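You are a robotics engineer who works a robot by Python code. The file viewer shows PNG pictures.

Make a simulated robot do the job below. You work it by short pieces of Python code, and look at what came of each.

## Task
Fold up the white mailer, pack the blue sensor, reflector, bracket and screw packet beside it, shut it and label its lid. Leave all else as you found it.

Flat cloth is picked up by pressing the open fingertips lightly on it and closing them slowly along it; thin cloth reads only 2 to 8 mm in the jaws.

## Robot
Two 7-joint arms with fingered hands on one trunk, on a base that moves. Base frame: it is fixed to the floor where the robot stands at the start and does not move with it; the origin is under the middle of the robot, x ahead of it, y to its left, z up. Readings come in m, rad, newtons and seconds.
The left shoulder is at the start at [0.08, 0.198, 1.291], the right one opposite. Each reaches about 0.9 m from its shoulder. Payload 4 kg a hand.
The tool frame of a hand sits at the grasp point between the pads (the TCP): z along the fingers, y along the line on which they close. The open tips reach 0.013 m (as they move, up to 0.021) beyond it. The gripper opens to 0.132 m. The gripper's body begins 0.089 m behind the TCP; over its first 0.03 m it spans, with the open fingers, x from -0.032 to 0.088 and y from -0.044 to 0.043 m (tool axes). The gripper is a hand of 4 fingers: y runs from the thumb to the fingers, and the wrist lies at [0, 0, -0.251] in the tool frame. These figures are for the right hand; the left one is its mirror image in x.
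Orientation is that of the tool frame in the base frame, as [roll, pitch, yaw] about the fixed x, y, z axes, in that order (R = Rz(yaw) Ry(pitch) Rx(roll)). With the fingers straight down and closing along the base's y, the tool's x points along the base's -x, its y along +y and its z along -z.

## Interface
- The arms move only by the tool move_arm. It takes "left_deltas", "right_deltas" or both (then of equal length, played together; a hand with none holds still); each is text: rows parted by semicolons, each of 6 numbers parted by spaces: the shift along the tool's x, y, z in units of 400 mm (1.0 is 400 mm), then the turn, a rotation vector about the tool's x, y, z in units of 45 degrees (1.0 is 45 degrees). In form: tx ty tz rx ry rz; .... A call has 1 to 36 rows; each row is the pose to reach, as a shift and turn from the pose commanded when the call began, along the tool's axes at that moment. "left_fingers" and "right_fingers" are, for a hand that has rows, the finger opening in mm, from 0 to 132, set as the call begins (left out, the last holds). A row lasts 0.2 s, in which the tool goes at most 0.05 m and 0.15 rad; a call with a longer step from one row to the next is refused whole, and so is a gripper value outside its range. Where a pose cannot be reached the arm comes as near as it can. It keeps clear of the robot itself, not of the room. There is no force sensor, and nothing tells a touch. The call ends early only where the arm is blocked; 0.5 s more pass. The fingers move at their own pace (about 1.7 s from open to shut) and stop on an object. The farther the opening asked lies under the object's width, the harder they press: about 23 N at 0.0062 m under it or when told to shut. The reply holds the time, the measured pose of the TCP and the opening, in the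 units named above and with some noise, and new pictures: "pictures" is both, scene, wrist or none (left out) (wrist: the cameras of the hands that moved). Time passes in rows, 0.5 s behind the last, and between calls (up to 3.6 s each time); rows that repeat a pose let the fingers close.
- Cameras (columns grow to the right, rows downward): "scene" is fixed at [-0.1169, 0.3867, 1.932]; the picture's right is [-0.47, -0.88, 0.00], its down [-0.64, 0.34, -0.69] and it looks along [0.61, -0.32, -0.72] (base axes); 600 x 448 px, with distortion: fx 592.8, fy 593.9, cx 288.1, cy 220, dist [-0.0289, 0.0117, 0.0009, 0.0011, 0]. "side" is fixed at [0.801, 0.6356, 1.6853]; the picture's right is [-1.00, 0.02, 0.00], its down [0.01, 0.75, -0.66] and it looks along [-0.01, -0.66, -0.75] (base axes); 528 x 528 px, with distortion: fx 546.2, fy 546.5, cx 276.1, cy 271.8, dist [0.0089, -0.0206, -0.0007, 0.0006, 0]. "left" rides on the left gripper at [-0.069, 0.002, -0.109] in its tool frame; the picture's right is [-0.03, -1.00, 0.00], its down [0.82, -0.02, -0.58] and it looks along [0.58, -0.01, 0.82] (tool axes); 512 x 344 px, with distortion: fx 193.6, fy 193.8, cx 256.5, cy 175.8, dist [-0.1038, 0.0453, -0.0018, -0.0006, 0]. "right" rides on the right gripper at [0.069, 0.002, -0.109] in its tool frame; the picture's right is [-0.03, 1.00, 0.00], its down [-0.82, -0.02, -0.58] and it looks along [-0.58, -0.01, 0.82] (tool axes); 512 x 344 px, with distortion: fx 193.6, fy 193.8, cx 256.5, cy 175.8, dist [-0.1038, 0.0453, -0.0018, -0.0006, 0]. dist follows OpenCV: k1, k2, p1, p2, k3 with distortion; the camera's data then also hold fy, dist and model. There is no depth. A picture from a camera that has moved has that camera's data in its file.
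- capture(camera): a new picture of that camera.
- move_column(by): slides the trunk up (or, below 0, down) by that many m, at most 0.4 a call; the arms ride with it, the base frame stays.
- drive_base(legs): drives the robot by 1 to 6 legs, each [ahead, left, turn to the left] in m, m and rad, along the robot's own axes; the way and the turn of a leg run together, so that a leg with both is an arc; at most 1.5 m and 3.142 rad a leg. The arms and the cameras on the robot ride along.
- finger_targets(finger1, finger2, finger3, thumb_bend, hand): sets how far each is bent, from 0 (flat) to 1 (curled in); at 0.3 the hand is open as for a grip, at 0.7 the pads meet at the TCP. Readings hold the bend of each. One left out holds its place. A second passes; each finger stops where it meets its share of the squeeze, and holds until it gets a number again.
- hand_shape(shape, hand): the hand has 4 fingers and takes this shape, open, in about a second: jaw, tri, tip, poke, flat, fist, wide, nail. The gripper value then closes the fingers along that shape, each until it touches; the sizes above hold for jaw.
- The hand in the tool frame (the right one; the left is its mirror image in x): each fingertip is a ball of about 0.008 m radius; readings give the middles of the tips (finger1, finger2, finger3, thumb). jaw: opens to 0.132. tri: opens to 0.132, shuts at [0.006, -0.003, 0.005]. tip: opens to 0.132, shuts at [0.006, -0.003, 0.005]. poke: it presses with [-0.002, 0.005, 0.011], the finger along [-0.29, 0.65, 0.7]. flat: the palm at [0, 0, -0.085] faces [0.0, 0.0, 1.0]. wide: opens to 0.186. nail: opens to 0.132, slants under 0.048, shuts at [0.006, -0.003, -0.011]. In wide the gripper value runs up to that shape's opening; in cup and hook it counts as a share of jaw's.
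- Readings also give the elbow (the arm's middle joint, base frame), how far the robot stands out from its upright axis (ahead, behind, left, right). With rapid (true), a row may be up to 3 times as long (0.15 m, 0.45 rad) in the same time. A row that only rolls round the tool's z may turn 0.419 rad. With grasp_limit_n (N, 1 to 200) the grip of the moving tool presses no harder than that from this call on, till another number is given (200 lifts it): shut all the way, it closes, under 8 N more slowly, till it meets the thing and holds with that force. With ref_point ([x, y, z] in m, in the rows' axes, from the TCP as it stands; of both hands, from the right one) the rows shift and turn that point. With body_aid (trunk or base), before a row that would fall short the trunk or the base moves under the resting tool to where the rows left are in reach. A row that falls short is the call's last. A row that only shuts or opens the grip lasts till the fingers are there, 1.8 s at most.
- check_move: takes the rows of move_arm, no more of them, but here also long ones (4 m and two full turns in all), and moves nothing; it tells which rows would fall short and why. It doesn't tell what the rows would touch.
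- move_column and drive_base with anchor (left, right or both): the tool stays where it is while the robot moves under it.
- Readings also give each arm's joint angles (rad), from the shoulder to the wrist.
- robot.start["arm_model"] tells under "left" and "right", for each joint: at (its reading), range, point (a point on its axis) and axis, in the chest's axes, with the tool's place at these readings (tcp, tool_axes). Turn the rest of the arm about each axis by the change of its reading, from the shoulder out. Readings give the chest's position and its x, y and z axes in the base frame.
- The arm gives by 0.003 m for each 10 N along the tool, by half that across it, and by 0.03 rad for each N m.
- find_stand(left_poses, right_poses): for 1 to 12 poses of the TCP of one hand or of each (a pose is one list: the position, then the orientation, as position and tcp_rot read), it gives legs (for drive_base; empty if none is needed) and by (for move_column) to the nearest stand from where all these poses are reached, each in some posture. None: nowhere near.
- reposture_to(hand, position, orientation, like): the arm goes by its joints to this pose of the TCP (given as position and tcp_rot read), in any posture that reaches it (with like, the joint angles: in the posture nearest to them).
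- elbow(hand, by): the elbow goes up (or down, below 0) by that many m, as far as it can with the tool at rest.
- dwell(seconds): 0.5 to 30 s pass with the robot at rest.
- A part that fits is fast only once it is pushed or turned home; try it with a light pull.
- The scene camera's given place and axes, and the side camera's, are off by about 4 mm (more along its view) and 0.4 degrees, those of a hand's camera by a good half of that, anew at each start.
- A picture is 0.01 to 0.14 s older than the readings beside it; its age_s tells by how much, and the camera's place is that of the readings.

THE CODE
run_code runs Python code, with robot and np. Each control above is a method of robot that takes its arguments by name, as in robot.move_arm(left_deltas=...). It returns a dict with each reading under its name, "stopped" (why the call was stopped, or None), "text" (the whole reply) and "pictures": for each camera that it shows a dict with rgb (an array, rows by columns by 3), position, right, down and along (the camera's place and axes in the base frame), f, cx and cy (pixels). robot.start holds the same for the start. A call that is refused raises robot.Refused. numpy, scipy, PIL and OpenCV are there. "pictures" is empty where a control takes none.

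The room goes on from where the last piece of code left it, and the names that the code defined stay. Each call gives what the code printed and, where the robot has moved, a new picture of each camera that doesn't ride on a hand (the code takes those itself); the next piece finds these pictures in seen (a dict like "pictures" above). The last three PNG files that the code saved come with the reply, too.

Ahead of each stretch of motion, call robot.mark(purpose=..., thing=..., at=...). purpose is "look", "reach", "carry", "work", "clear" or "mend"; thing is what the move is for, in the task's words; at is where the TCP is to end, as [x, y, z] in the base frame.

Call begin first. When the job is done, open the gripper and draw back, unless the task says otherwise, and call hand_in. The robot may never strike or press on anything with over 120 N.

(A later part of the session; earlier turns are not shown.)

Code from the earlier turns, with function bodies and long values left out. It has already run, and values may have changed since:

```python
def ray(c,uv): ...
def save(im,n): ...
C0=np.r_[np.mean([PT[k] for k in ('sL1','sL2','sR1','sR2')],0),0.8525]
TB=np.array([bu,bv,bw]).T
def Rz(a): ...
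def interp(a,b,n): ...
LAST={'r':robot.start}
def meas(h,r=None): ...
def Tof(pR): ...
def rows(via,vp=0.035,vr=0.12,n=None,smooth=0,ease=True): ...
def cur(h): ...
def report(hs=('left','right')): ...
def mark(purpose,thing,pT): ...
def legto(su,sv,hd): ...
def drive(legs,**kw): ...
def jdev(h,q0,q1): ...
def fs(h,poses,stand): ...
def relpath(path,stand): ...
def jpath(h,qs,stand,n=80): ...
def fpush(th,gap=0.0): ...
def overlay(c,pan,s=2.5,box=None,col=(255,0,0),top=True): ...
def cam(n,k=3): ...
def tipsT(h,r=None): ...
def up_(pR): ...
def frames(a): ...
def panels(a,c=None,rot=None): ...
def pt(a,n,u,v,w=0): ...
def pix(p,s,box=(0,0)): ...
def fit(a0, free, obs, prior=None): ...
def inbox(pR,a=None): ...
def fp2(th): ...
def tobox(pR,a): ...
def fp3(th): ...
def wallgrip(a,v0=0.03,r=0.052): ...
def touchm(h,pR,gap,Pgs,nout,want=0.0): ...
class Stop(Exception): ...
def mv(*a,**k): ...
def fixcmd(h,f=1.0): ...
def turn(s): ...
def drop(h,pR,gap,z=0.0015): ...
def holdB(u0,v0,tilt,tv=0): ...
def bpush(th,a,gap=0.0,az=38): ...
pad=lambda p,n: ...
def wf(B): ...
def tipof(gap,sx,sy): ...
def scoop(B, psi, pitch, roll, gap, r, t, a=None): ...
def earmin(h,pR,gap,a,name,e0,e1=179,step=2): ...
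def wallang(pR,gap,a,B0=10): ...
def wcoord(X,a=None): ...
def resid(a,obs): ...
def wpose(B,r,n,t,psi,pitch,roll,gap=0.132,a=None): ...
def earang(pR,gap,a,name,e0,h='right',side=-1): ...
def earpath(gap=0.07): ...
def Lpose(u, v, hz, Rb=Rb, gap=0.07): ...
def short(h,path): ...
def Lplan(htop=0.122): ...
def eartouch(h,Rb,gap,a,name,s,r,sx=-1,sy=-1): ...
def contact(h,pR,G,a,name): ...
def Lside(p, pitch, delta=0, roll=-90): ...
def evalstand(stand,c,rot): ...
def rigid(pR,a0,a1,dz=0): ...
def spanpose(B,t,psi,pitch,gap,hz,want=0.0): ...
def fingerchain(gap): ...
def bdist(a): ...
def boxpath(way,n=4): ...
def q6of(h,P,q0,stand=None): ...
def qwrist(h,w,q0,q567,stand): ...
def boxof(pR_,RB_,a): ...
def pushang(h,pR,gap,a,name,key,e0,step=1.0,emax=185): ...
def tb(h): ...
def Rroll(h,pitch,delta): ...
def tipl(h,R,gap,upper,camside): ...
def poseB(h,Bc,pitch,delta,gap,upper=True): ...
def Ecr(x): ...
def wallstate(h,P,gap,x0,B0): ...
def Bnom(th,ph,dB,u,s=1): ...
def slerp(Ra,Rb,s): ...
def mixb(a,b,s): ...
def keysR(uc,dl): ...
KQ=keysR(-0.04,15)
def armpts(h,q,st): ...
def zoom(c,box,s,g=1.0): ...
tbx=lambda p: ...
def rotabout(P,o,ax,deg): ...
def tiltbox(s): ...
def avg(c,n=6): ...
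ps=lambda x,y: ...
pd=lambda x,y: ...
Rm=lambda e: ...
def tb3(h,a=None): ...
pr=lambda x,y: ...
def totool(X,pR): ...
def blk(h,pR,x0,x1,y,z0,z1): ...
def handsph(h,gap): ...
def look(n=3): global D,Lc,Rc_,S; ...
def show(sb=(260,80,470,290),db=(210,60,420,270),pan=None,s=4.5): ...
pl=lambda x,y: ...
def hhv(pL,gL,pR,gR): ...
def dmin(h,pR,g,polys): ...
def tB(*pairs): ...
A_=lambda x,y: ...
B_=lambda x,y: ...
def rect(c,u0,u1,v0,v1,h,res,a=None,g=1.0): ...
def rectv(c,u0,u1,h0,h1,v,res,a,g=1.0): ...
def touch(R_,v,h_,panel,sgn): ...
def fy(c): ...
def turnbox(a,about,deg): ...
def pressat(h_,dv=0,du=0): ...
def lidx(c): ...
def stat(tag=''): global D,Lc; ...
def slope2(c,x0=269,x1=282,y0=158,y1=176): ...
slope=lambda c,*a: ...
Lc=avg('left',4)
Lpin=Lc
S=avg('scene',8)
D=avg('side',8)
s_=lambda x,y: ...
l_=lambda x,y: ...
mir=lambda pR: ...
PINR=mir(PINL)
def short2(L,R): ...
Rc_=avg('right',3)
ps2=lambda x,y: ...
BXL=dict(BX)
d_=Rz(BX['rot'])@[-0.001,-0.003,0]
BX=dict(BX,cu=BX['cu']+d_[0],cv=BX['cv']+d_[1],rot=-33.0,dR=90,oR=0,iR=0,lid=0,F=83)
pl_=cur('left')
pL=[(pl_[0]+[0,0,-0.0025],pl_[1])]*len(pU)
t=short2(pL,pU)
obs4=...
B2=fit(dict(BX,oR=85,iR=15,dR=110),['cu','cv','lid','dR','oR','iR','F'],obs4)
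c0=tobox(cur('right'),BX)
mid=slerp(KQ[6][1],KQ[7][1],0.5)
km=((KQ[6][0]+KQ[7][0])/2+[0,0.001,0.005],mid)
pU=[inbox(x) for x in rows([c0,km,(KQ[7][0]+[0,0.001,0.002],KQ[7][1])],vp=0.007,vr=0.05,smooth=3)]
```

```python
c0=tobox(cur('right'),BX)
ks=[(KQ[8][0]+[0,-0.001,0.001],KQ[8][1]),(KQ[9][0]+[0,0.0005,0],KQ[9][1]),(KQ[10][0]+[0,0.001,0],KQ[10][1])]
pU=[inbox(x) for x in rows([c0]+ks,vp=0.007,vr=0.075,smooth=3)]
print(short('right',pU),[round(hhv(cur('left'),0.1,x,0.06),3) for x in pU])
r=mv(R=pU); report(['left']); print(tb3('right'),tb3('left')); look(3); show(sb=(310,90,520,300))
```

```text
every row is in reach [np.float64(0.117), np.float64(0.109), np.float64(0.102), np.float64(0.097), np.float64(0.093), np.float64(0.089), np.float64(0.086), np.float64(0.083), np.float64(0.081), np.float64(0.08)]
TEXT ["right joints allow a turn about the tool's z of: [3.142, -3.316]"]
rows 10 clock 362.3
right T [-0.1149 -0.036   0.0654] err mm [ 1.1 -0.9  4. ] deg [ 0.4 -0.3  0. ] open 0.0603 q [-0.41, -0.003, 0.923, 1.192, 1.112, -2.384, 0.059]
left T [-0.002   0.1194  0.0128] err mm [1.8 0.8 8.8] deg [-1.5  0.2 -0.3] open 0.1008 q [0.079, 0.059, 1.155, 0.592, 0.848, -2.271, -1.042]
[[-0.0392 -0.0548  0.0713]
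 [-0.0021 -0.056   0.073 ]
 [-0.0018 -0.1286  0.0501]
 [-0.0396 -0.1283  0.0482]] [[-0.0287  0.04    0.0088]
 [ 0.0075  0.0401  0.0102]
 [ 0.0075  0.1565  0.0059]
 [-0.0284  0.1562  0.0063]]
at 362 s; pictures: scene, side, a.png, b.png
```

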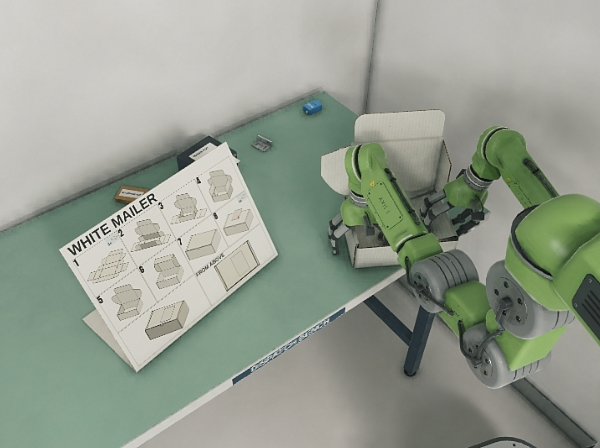

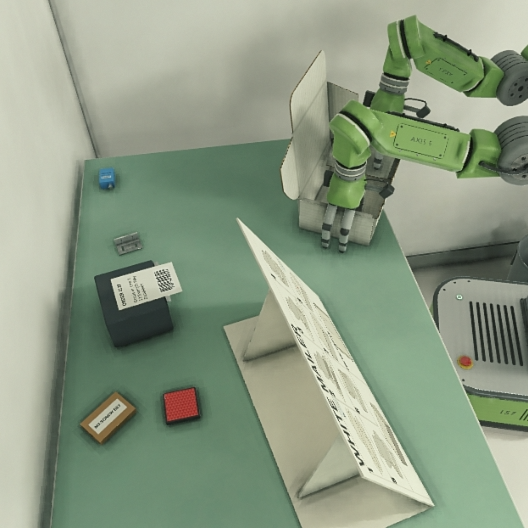

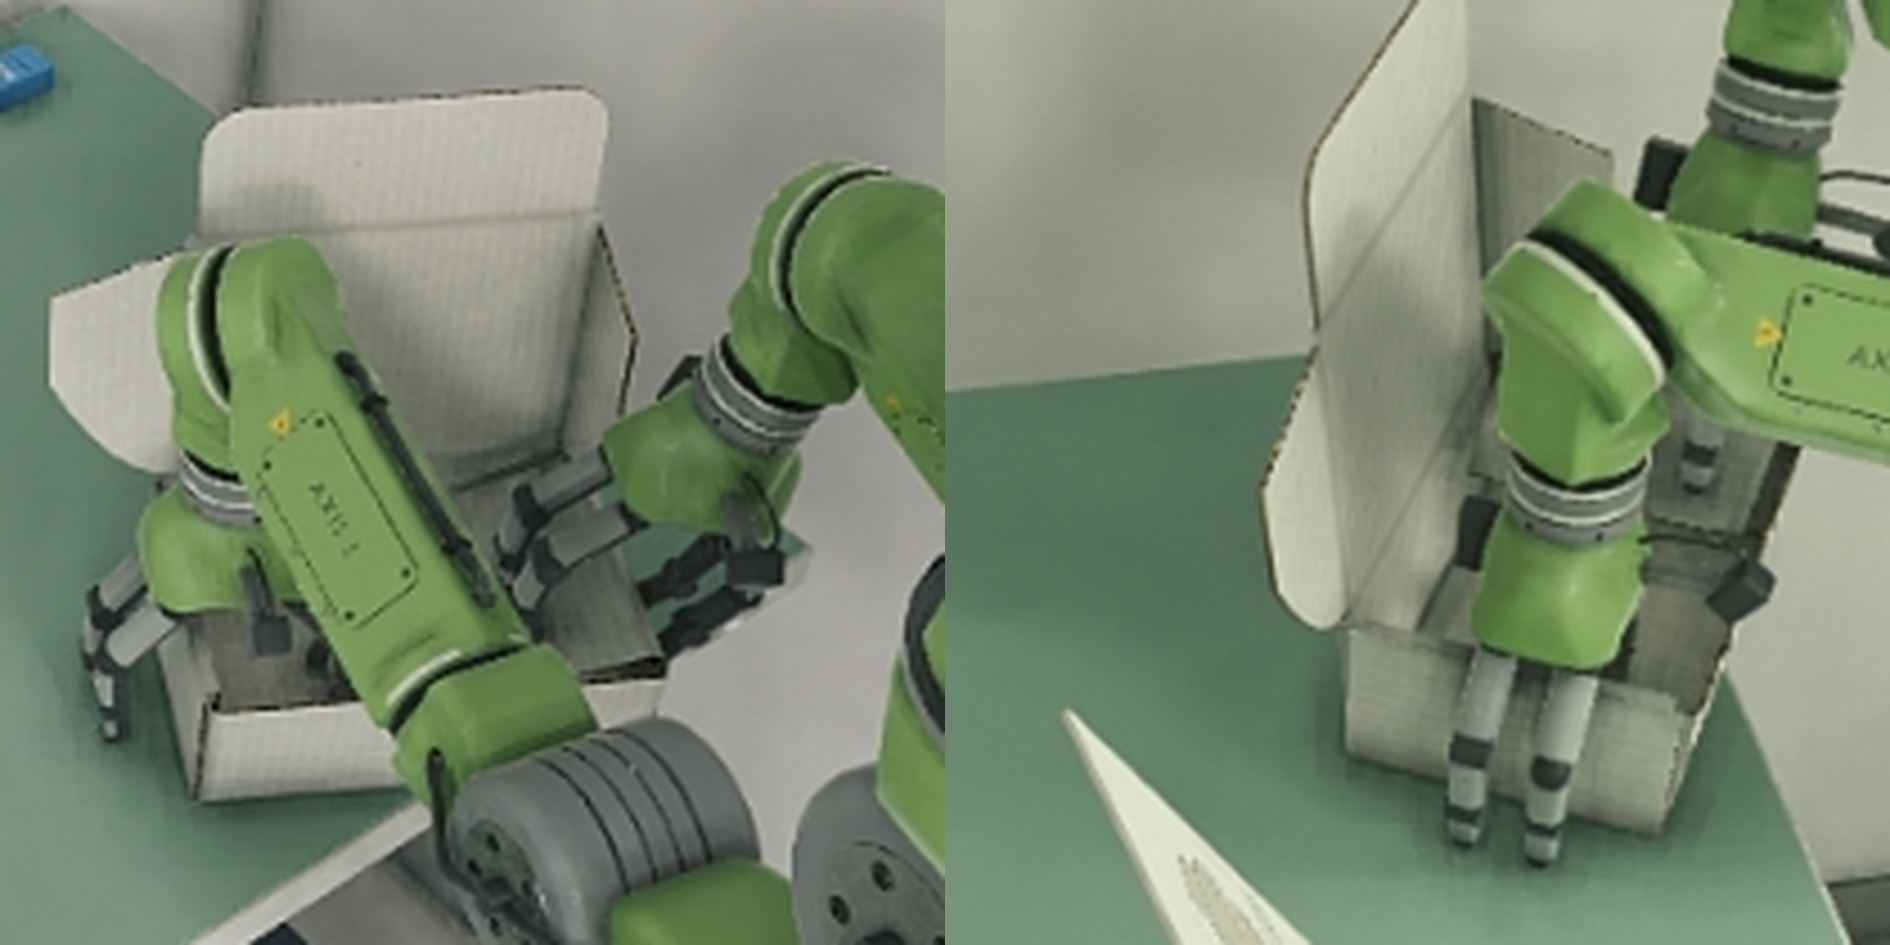

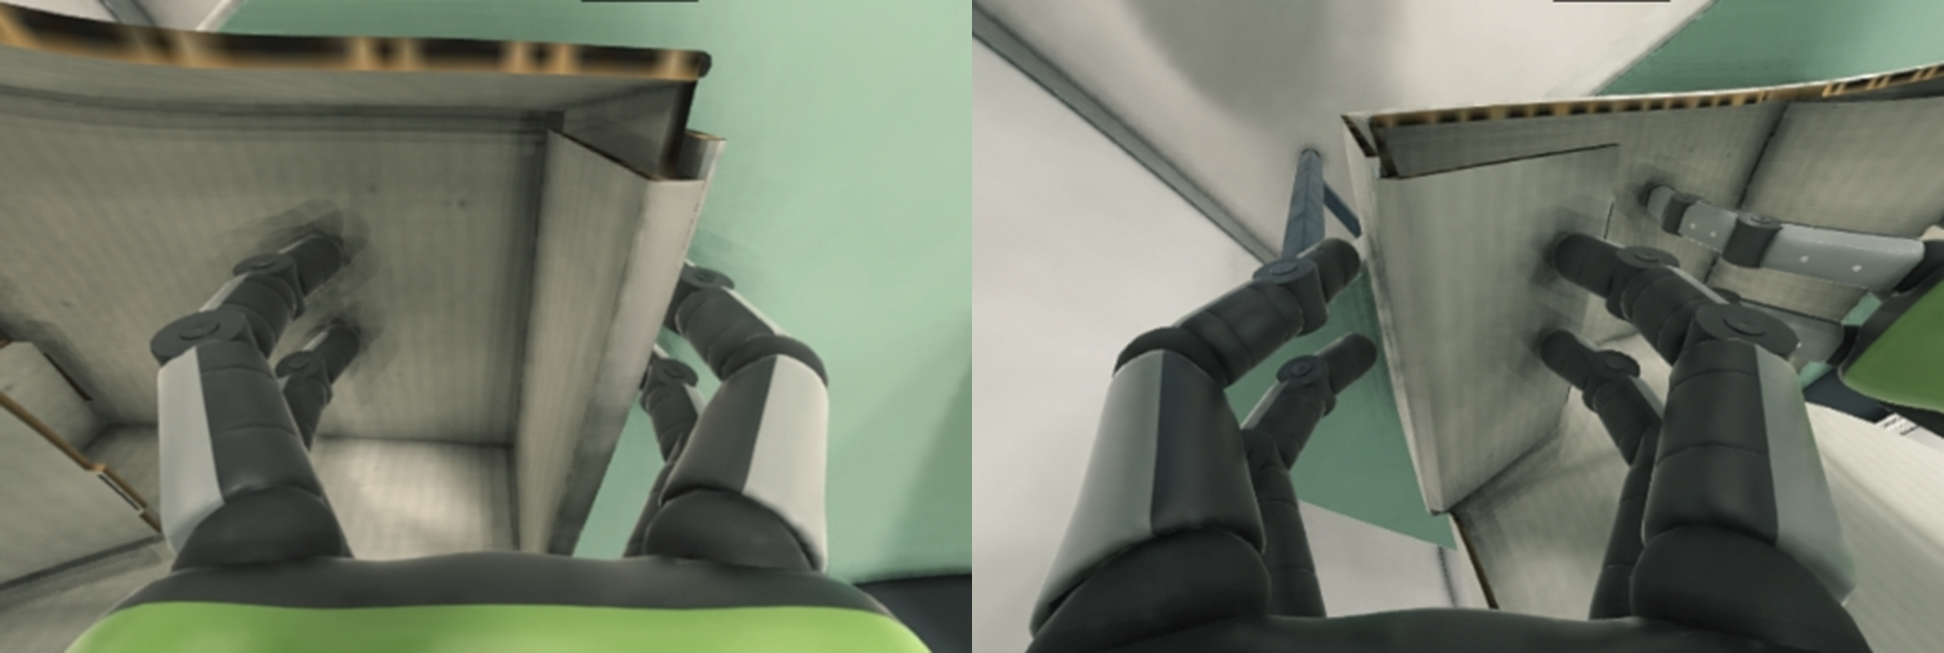

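```python
save(np.hstack([zoom(Rc_,(175,45,255,125),11,1.3),zoom(Rc_,(205,220,285,300),11,1.3)]),'a.png')
save(np.hstack([zoom(S,(420,205,470,255),14,1.1),zoom(Lc,(0,150,110,330),3.89,1.4)[:700]]),'b.png')
for nm,uv,h_ in [('oR bottom',pr(1343,116),-0.001),('oR top',pr(1368,154),0.080),('F top',pr(1375,122),0.079),('strip inner front',pr(1392,177),0.083),('back top outer',pr(1432,510),0.080),('back inner',pr(1448,511),0.083)]:
    o_,d=ray(Rc_,uv); o_=TB.T@(o_-C0); d=TB.T@d; X=o_+d*(h_-o_[2])/d[2]; print(nm,np.round(tobox((X,np.eye(3)),BX)[0],4))
print(LAST['r']['chest position'],LAST['r']['right_bend'])
```

```text
oR bottom [-0.0774 -0.1212 -0.001 ]
oR top [-0.0792 -0.1196  0.08  ]
F top [-0.0851 -0.1171  0.079 ]
strip inner front [-0.0747 -0.1155  0.083 ]
back top outer [ 0.082  -0.1179  0.08  ]
back inner [ 0.0818 -0.1105  0.083 ]
[0.0501, -0.3376, 1.2733] [0.51, 0.52, 0.52, 0.52]
at 362 s; pictures: a.png, b.png
```

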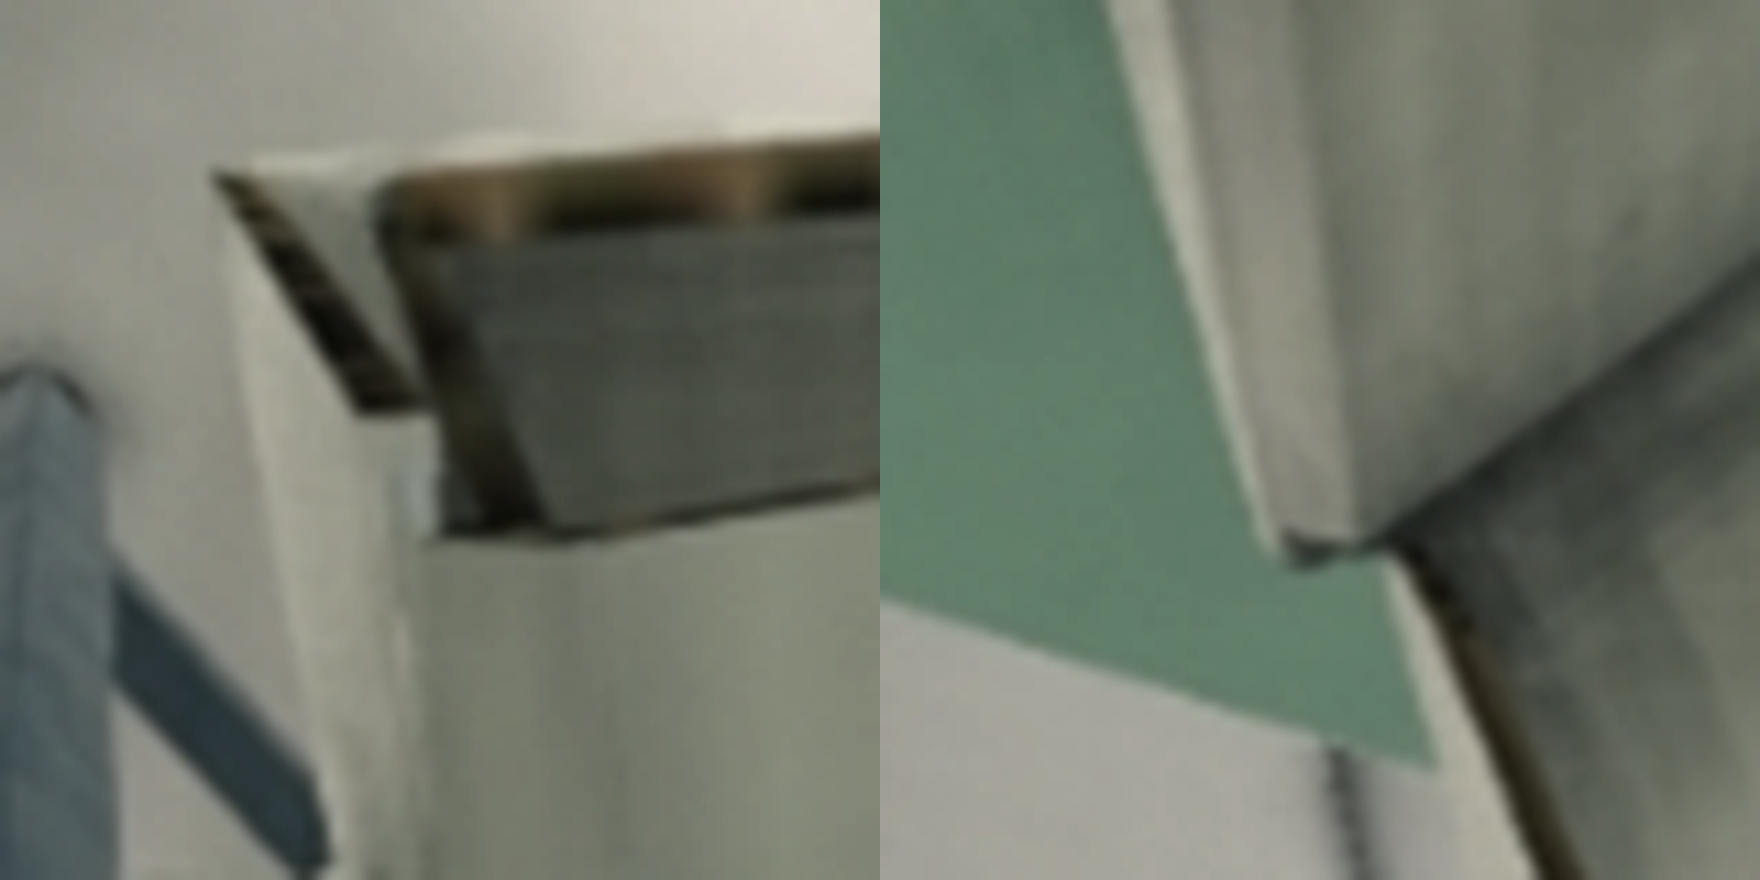

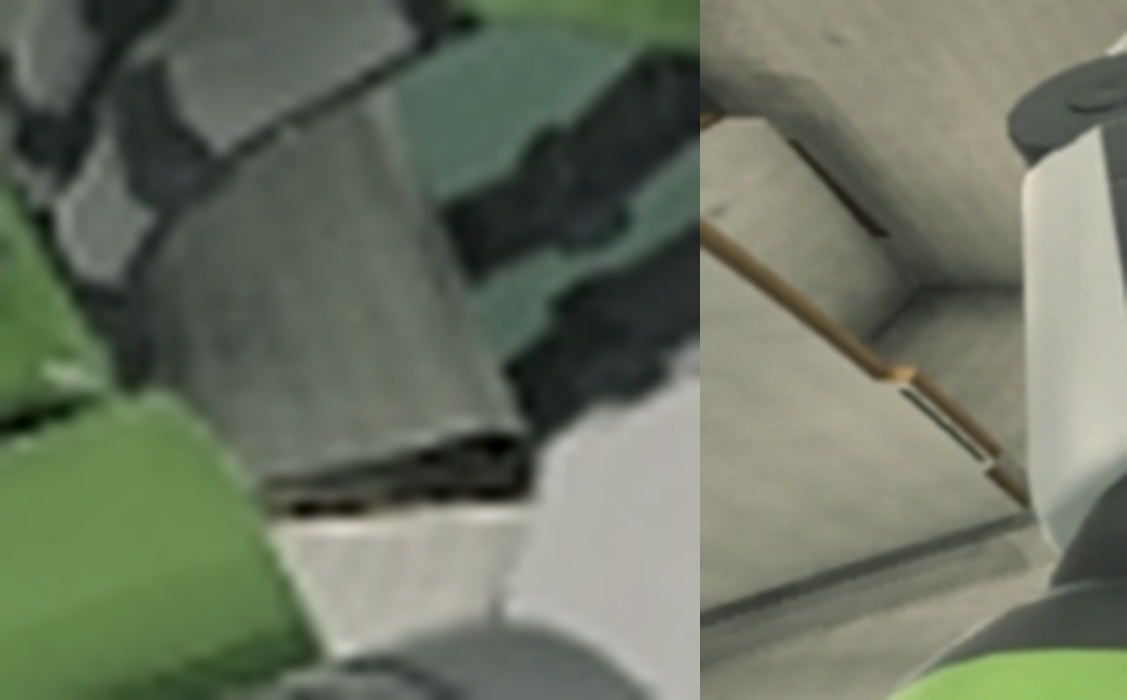

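```python
R10=tobox(cur('right'),BX)[1]
def pinpose(g,vo=-0.1278):
    s=np.clip((0.060-g)/0.050,0,1); R=slerp(R10,PINR[1],min(1,s*1.1))
    y,z=fingerchain(max(g,0))[3]; sy=1 if R[1,1]<0 else -1
    o=np.array([-0.021-0.003*s,vo,0.046-0.015*s]); return inbox((o-R@[0,sy*y,z],R))
def gapR():
    T=np.array(LAST['r']['right_fingertips']); return abs(T[:2,1].mean()-T[2:,1].mean())-0.016
print(np.round(tobox(pinpose(0.06),BX)[0],4),np.round(tobox(pinpose(0.008),BX)[0],4),gapR())
mark('work','right side wall of the white mailer',pinpose(0.008)[0])
g=gapR(); rate=0.008; first=True
for k in range(9):
    gt=max(0.008,g-rate)
    r=mv(R=interp(cur('right'),pinpose(gt),3),show=False,**({'rf':0} if first else {})); first=False
    g2=gapR(); e=(Tof(meas('right'))[0]-cur('right')[0])*1000
    print(k,'clock',r['clock'],'gap %.4f'%g2,'err',np.round(Rz(-BX['rot'])@e,1),np.round(tb3('right')[:,1:],3).tolist())
    rate=np.clip(g-g2,0.003,0.02); 
    if np.linalg.norm(e)>9 or (g-g2<0.0012 and k>0): break
    g=g2
    if g<0.009 and gt<0.0085: break
report(); look(3); show(sb=(310,90,520,300))
```

```text
[-0.0213 -0.0929  0.0619] [-0.0247 -0.1159  0.0363] 0.0606
TEXT ["right joints allow a turn about the tool's z of: [3.142, -3.316]"]
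0 clock 363.4 gap 0.0500 err [-0.3 -0.9  3.5] [[-0.056, 0.065], [-0.061, 0.067], [-0.122, 0.05], [-0.122, 0.046]]
TEXT ["right joints allow a turn about the tool's z of: [3.142, -3.316]"]
1 clock 364.7 gap 0.0247 err [ 1.1 -4.7  1.6] [[-0.082, 0.05], [-0.084, 0.053], [-0.123, 0.048], [-0.123, 0.042]]
TEXT ["right joints allow a turn about the tool's z of: [2.967, -3.316]"]
2 clock 365.9 gap 0.0043 err [2.4 0.1 7.5] [[-0.102, 0.039], [-0.102, 0.045], [-0.122, 0.047], [-0.122, 0.04]]
left T [-0.0015  0.1182  0.0117] err mm [ 2.3 -0.4  7.7] deg [-1.3  0.3 -0.1] open 0.0994 q [0.077, 0.061, 1.154, 0.592, 0.846, -2.271, -1.042]
right T [-0.1282 -0.054   0.0438] err mm [ 2.1 -1.2  7.5] deg [ 0.  -0.4 -0.1] open 0.0204 q [-0.562, -0.024, 0.873, 1.237, 0.749, -2.407, 0.113]
at 366 s; pictures: scene, side, a.png, b.png
```

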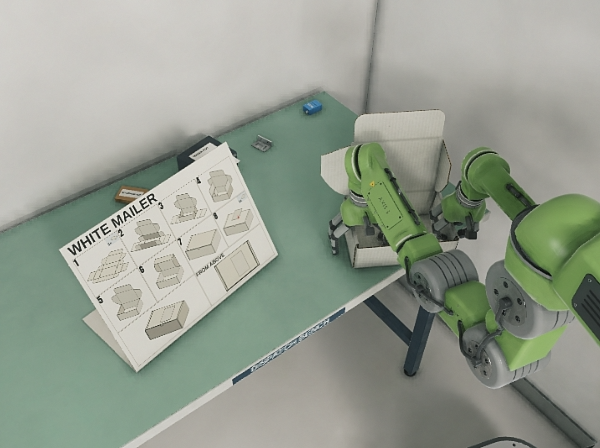

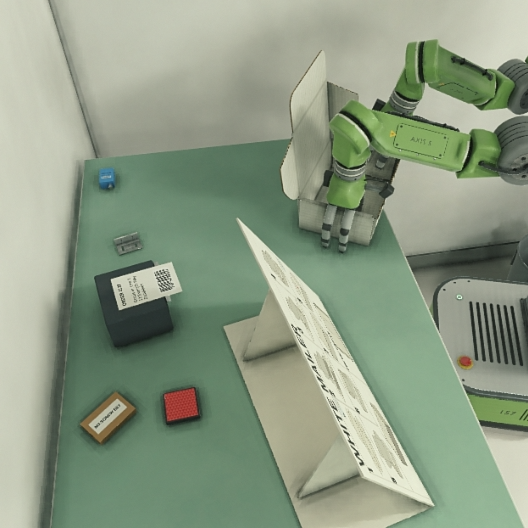

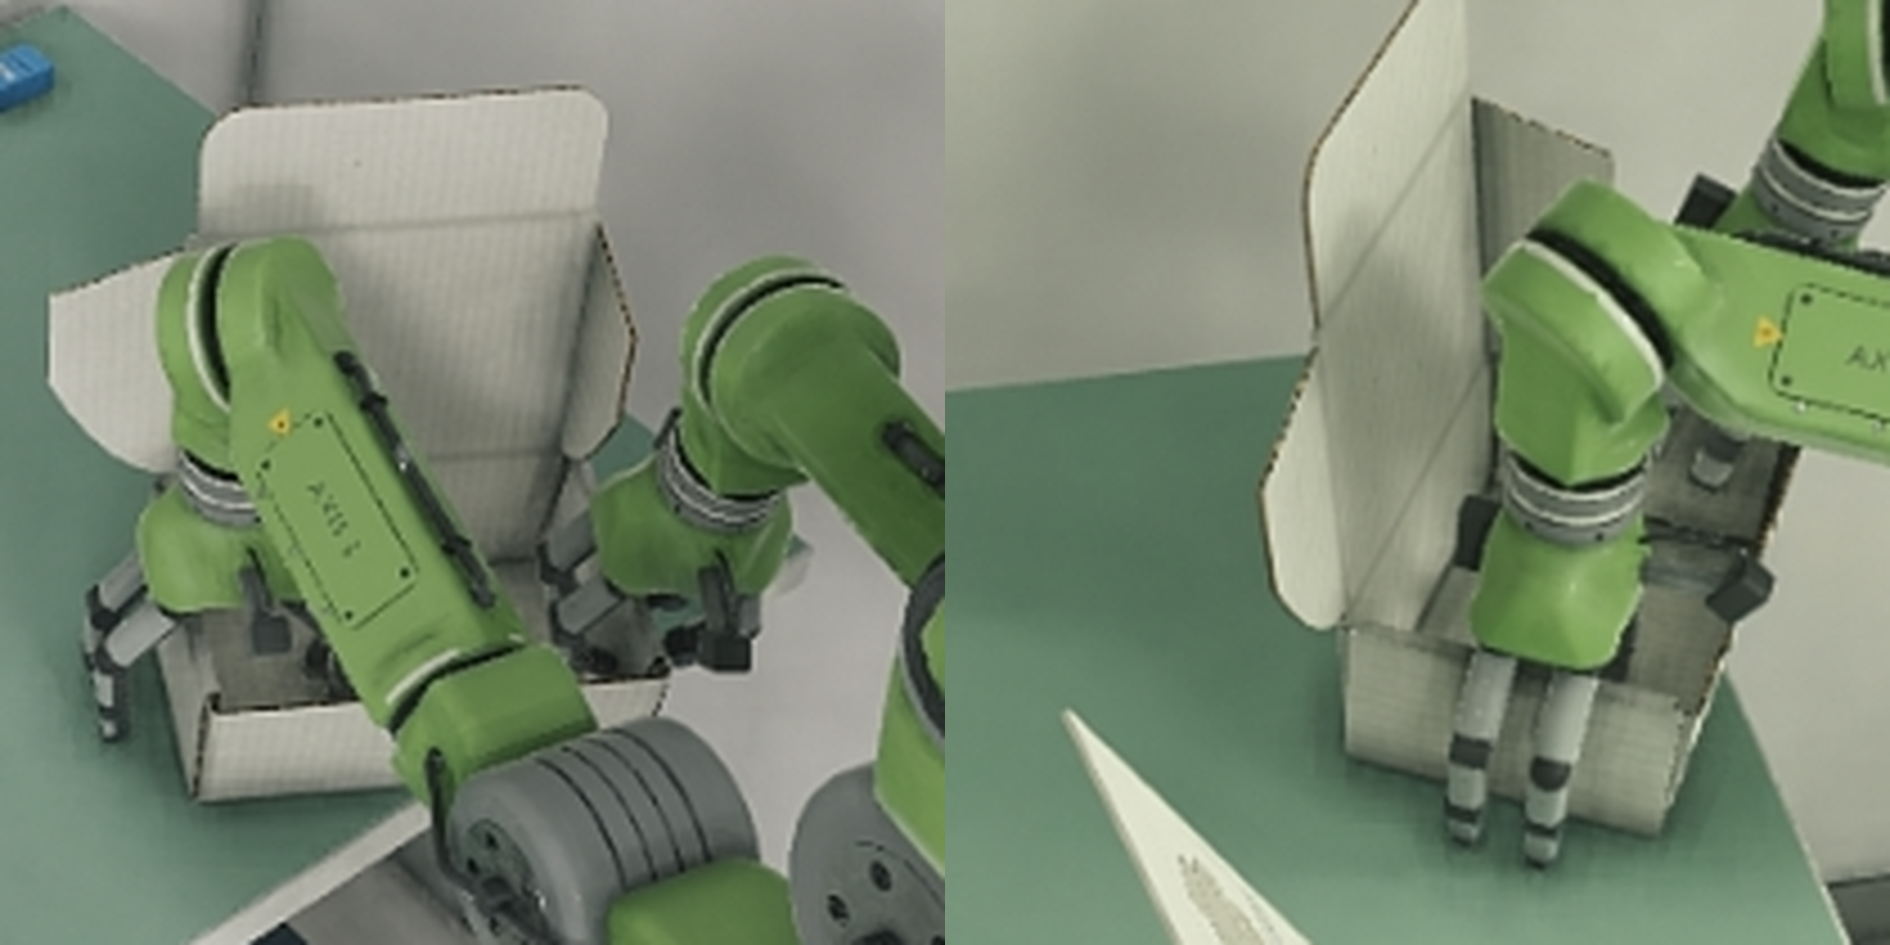

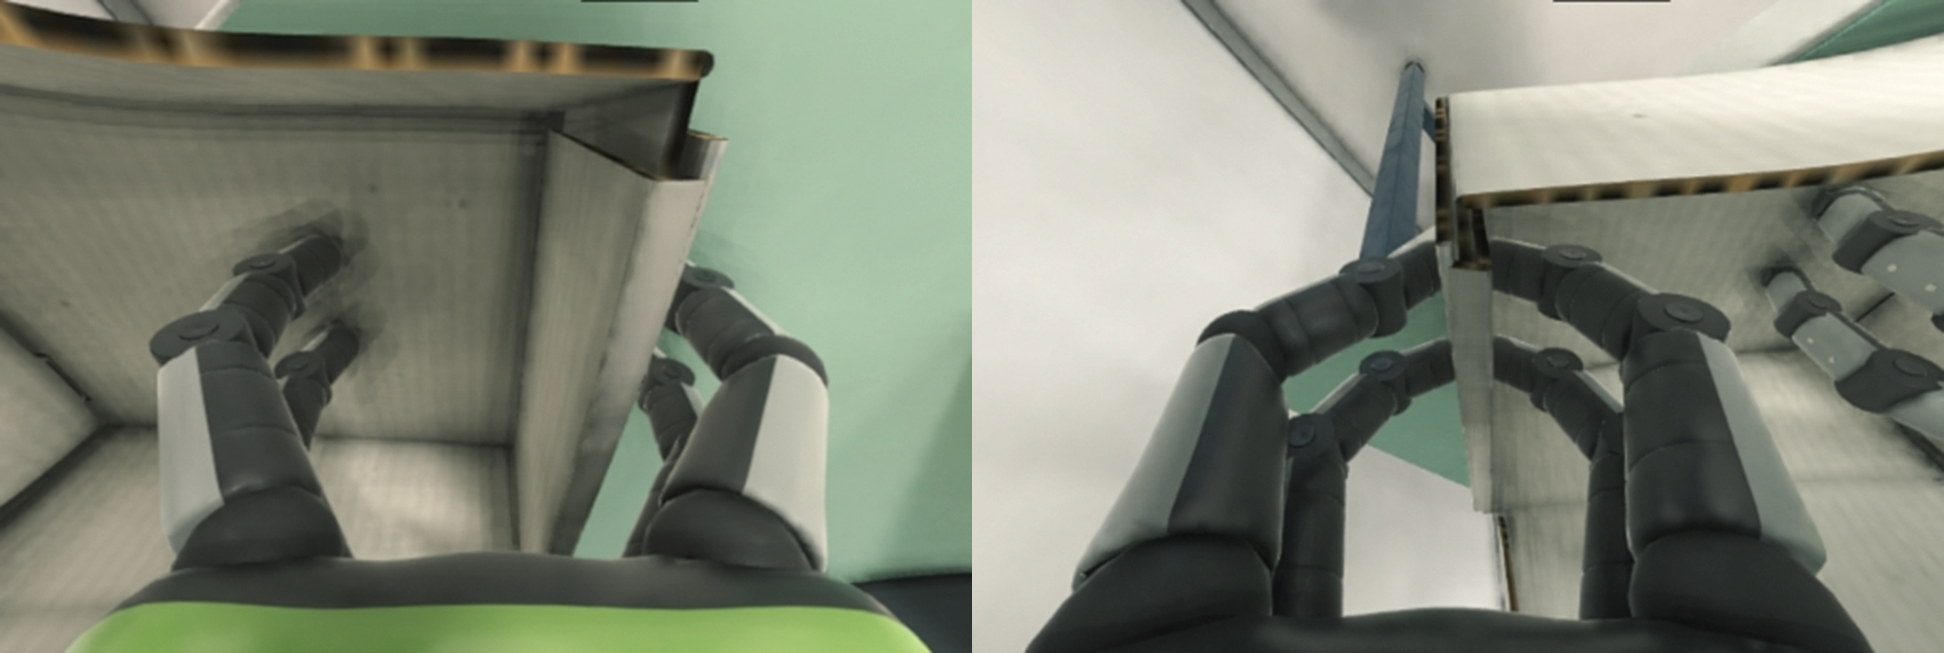

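```python
Rpin=Rc_=avg('right',6); Lc=avg('left',6)
save(np.hstack([zoom(Rc_,(215,70,315,230),6,1.2),zoom(Lpin,(215,110,315,270),6,1.2)[:,::-1]]),'a.png')
save(zoom(Lc,(0,150,80,300),8,1.5),'b.png')
for nm,uv,h_ in [('oR bottom',pr(1442,98),-0.001),('oR top',pr(1442,238),0.080),('F top',pr(1462,203),0.079),('strip outer front',pr(1452,265),0.083),('strip inner front',pr(1490,268),0.083),('back top outer',pr(1475,510),0.083),('back inner',pr(1492,511),0.083)]:
    o_,d=ray(Rc_,uv); o_=TB.T@(o_-C0); d=TB.T@d; X=o_+d*(h_-o_[2])/d[2]; print(nm,np.round(tobox((X,np.eye(3)),BX)[0],4))
print(tb3('right'))
```

```text
oR bottom [-0.0788 -0.1178 -0.001 ]
oR top [-0.081  -0.1185  0.08  ]
F top [-0.0864 -0.1148  0.079 ]
strip outer front [-0.0776 -0.1173  0.083 ]
strip inner front [-0.0763 -0.111   0.083 ]
back top outer [ 0.0727 -0.119   0.083 ]
back inner [ 0.0769 -0.1107  0.083 ]
[[-0.0388 -0.1016  0.0386]
 [-0.003  -0.1018  0.0454]
 [-0.0049 -0.1221  0.0474]
 [-0.0401 -0.1218  0.0395]]
at 366 s; pictures: a.png, b.png
```

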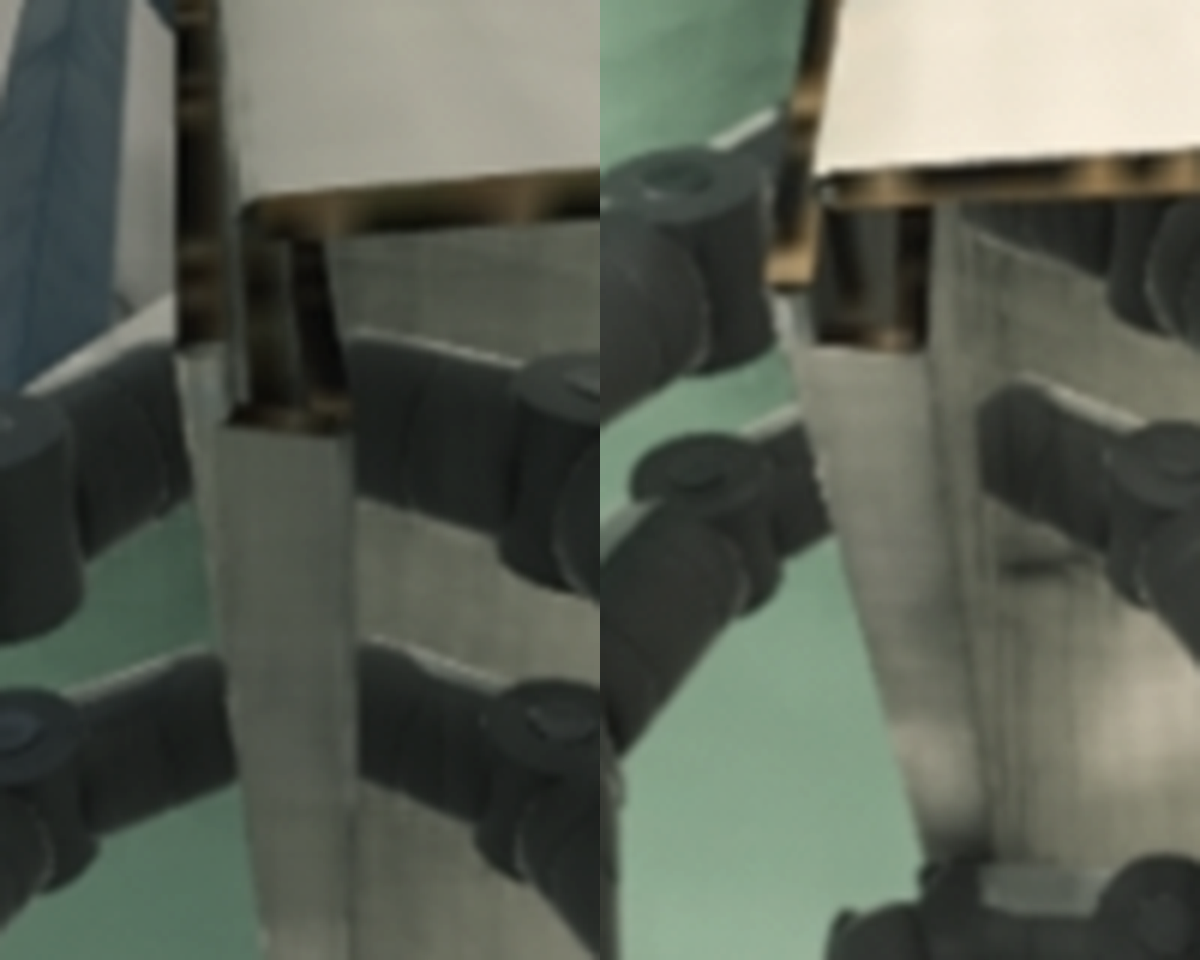

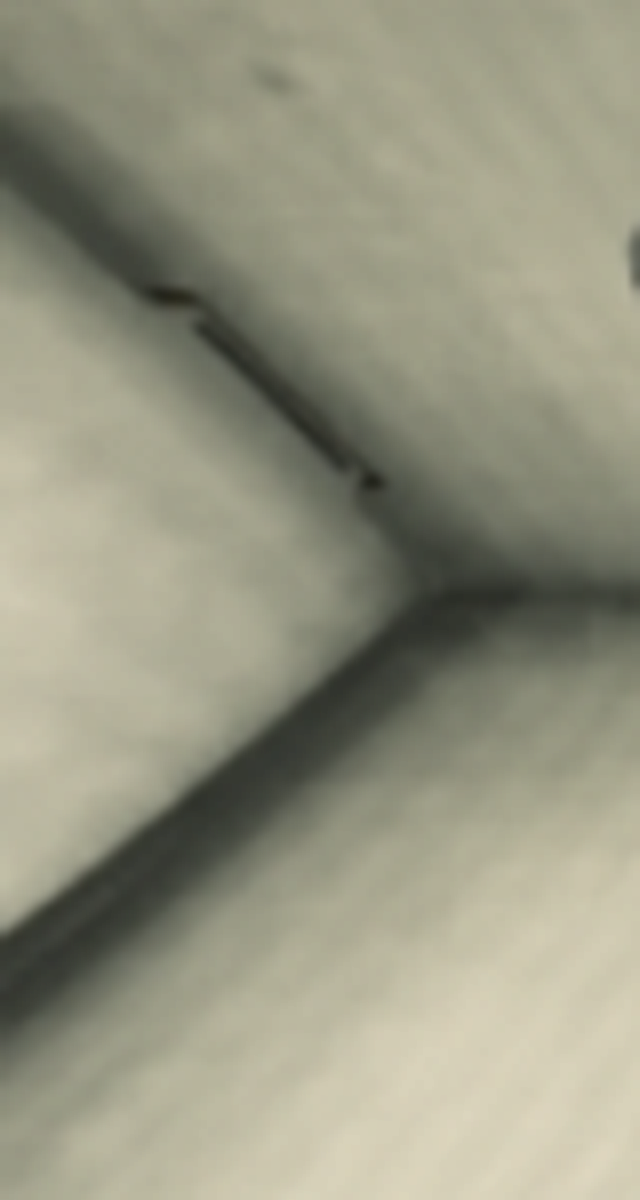

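```python
def onu(c,uv,u,a):
    o_,d=ray(c,uv); o_=TB.T@(o_-C0); d=TB.T@d; Rb=Rz(-a['rot']); o_=Rb@(o_-[a['cu'],a['cv'],0]); d=Rb@d; return o_+d*(u-o_[0])/d[0]
for nm,c,a,org,P in [('right',Rpin,BX,(215,70),[(224,426),(348,435),(182,348),(222,343),(245,203),(600,172)]),('left',Lpin,BXL,(215,110),[(600-208,345),(600-325,352),(600-172,290),(600-215,287),(600-220,178),(0,152)])]:
    X=[onu(c,pix(p,6,org),u,a) for p,u in zip(P,[-0.075,-0.075,-0.0787,-0.0787,-0.087,-0.087])]
    print(nm,np.round(X,4).tolist(),'slope',np.degrees(np.arctan2(X[1][2]-X[0][2],abs(X[1][1]-X[0][1]))),'Fslope',np.degrees(np.arctan2(X[5][2]-X[4][2],abs(X[5][1]-X[4][1]))))
save(np.hstack([zoom(Rpin,(238,115,282,152),20,1.5),zoom(Lpin,(250,142,294,179),20,1.4)[:,::-1]]),'a.png')
```

```text
right [[-0.075, -0.1176, 0.0805], [-0.075, -0.1108, 0.0821], [-0.0787, -0.1195, 0.078], [-0.0787, -0.1173, 0.0779], [-0.087, -0.1154, 0.078], [-0.087, -0.0976, 0.0777]] slope 13.691404628165172 Fslope -1.1231129862456926
left [[-0.075, 0.123, 0.0787], [-0.075, 0.1163, 0.08], [-0.0787, 0.1245, 0.0777], [-0.0787, 0.122, 0.0778], [-0.087, 0.1204, 0.0788], [-0.087, 0.1016, 0.0793]] slope 11.112496045362013 Fslope 1.6853445594504195
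at 366 s; pictures: a.png
```

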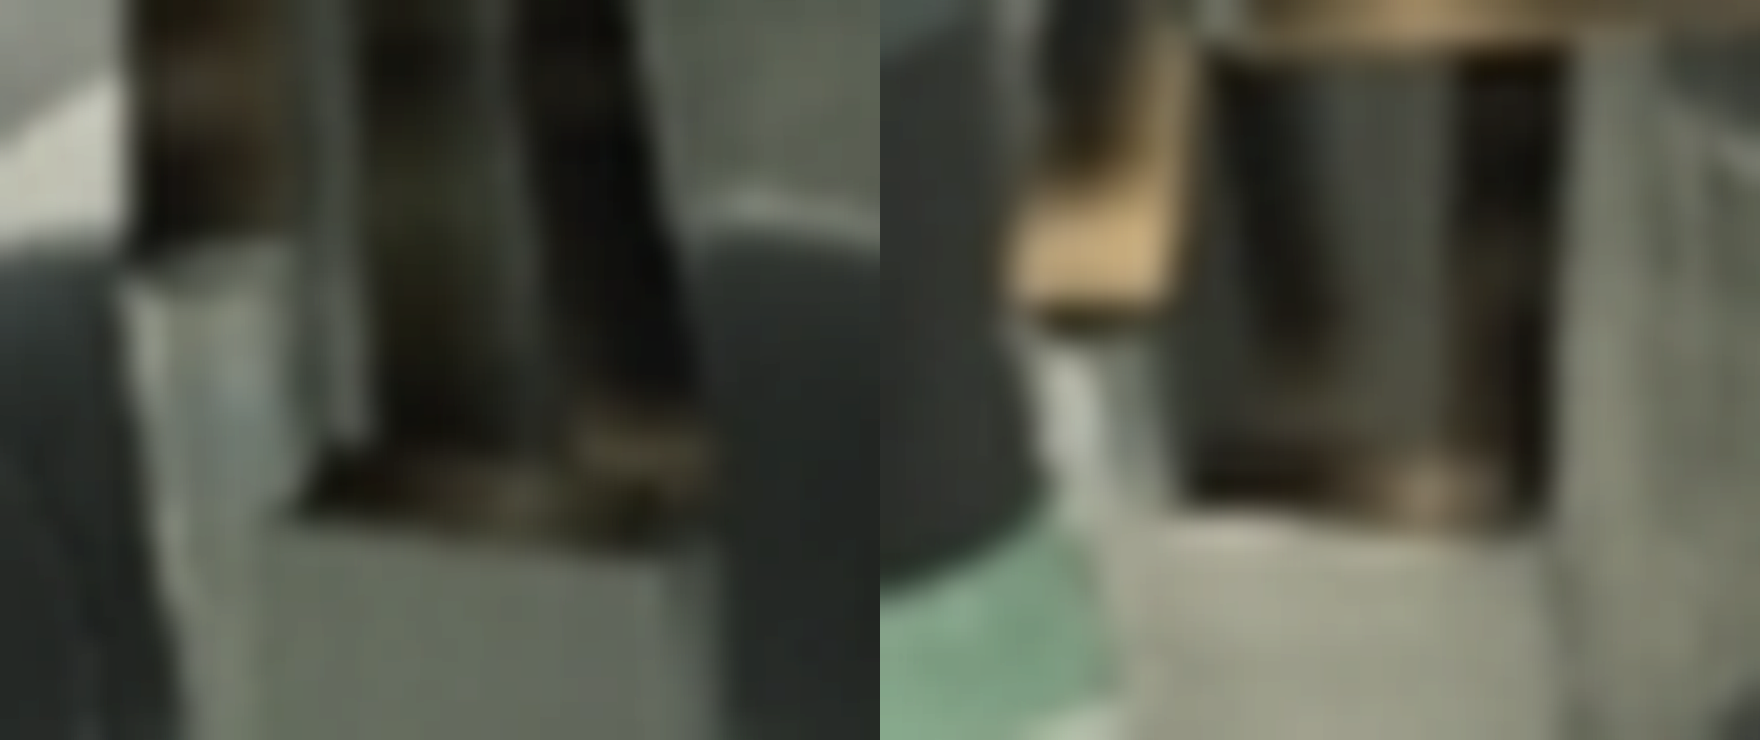

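```python
print(LAST['r']['clock'])
mark('clear','right side wall of the white mailer',cur('right')[0])
r=mv(R=[cur('right')]*4,rf=24); print(tb3('right'))
look(5); show(sb=(310,90,520,300))
save(np.hstack([zoom(Rpin,(215,70,315,230),5,1.2),zoom(Rc_,(215,70,315,230),5,1.2),zoom(Lc,(0,150,80,250),8,1.5)]),'c.png')
```

```text
365.9
TEXT ["right joints allow a turn about the tool's z of: [2.967, -3.316]"]
rows 4 clock 367.6
right T [-0.1298 -0.0525  0.036 ] err mm [ 0.5  0.3 -0.3] deg [-0.1 -0.1 -0.1] open 0.0233 q [-0.565, -0.03, 0.86, 1.239, 0.738, -2.395, 0.108]
[[-0.0404 -0.0996  0.0309]
 [-0.0054 -0.0986  0.0394]
 [-0.0078 -0.1228  0.0397]
 [-0.0424 -0.1239  0.0311]]
at 368 s; pictures: scene, side, a.png, b.png, c.png
```

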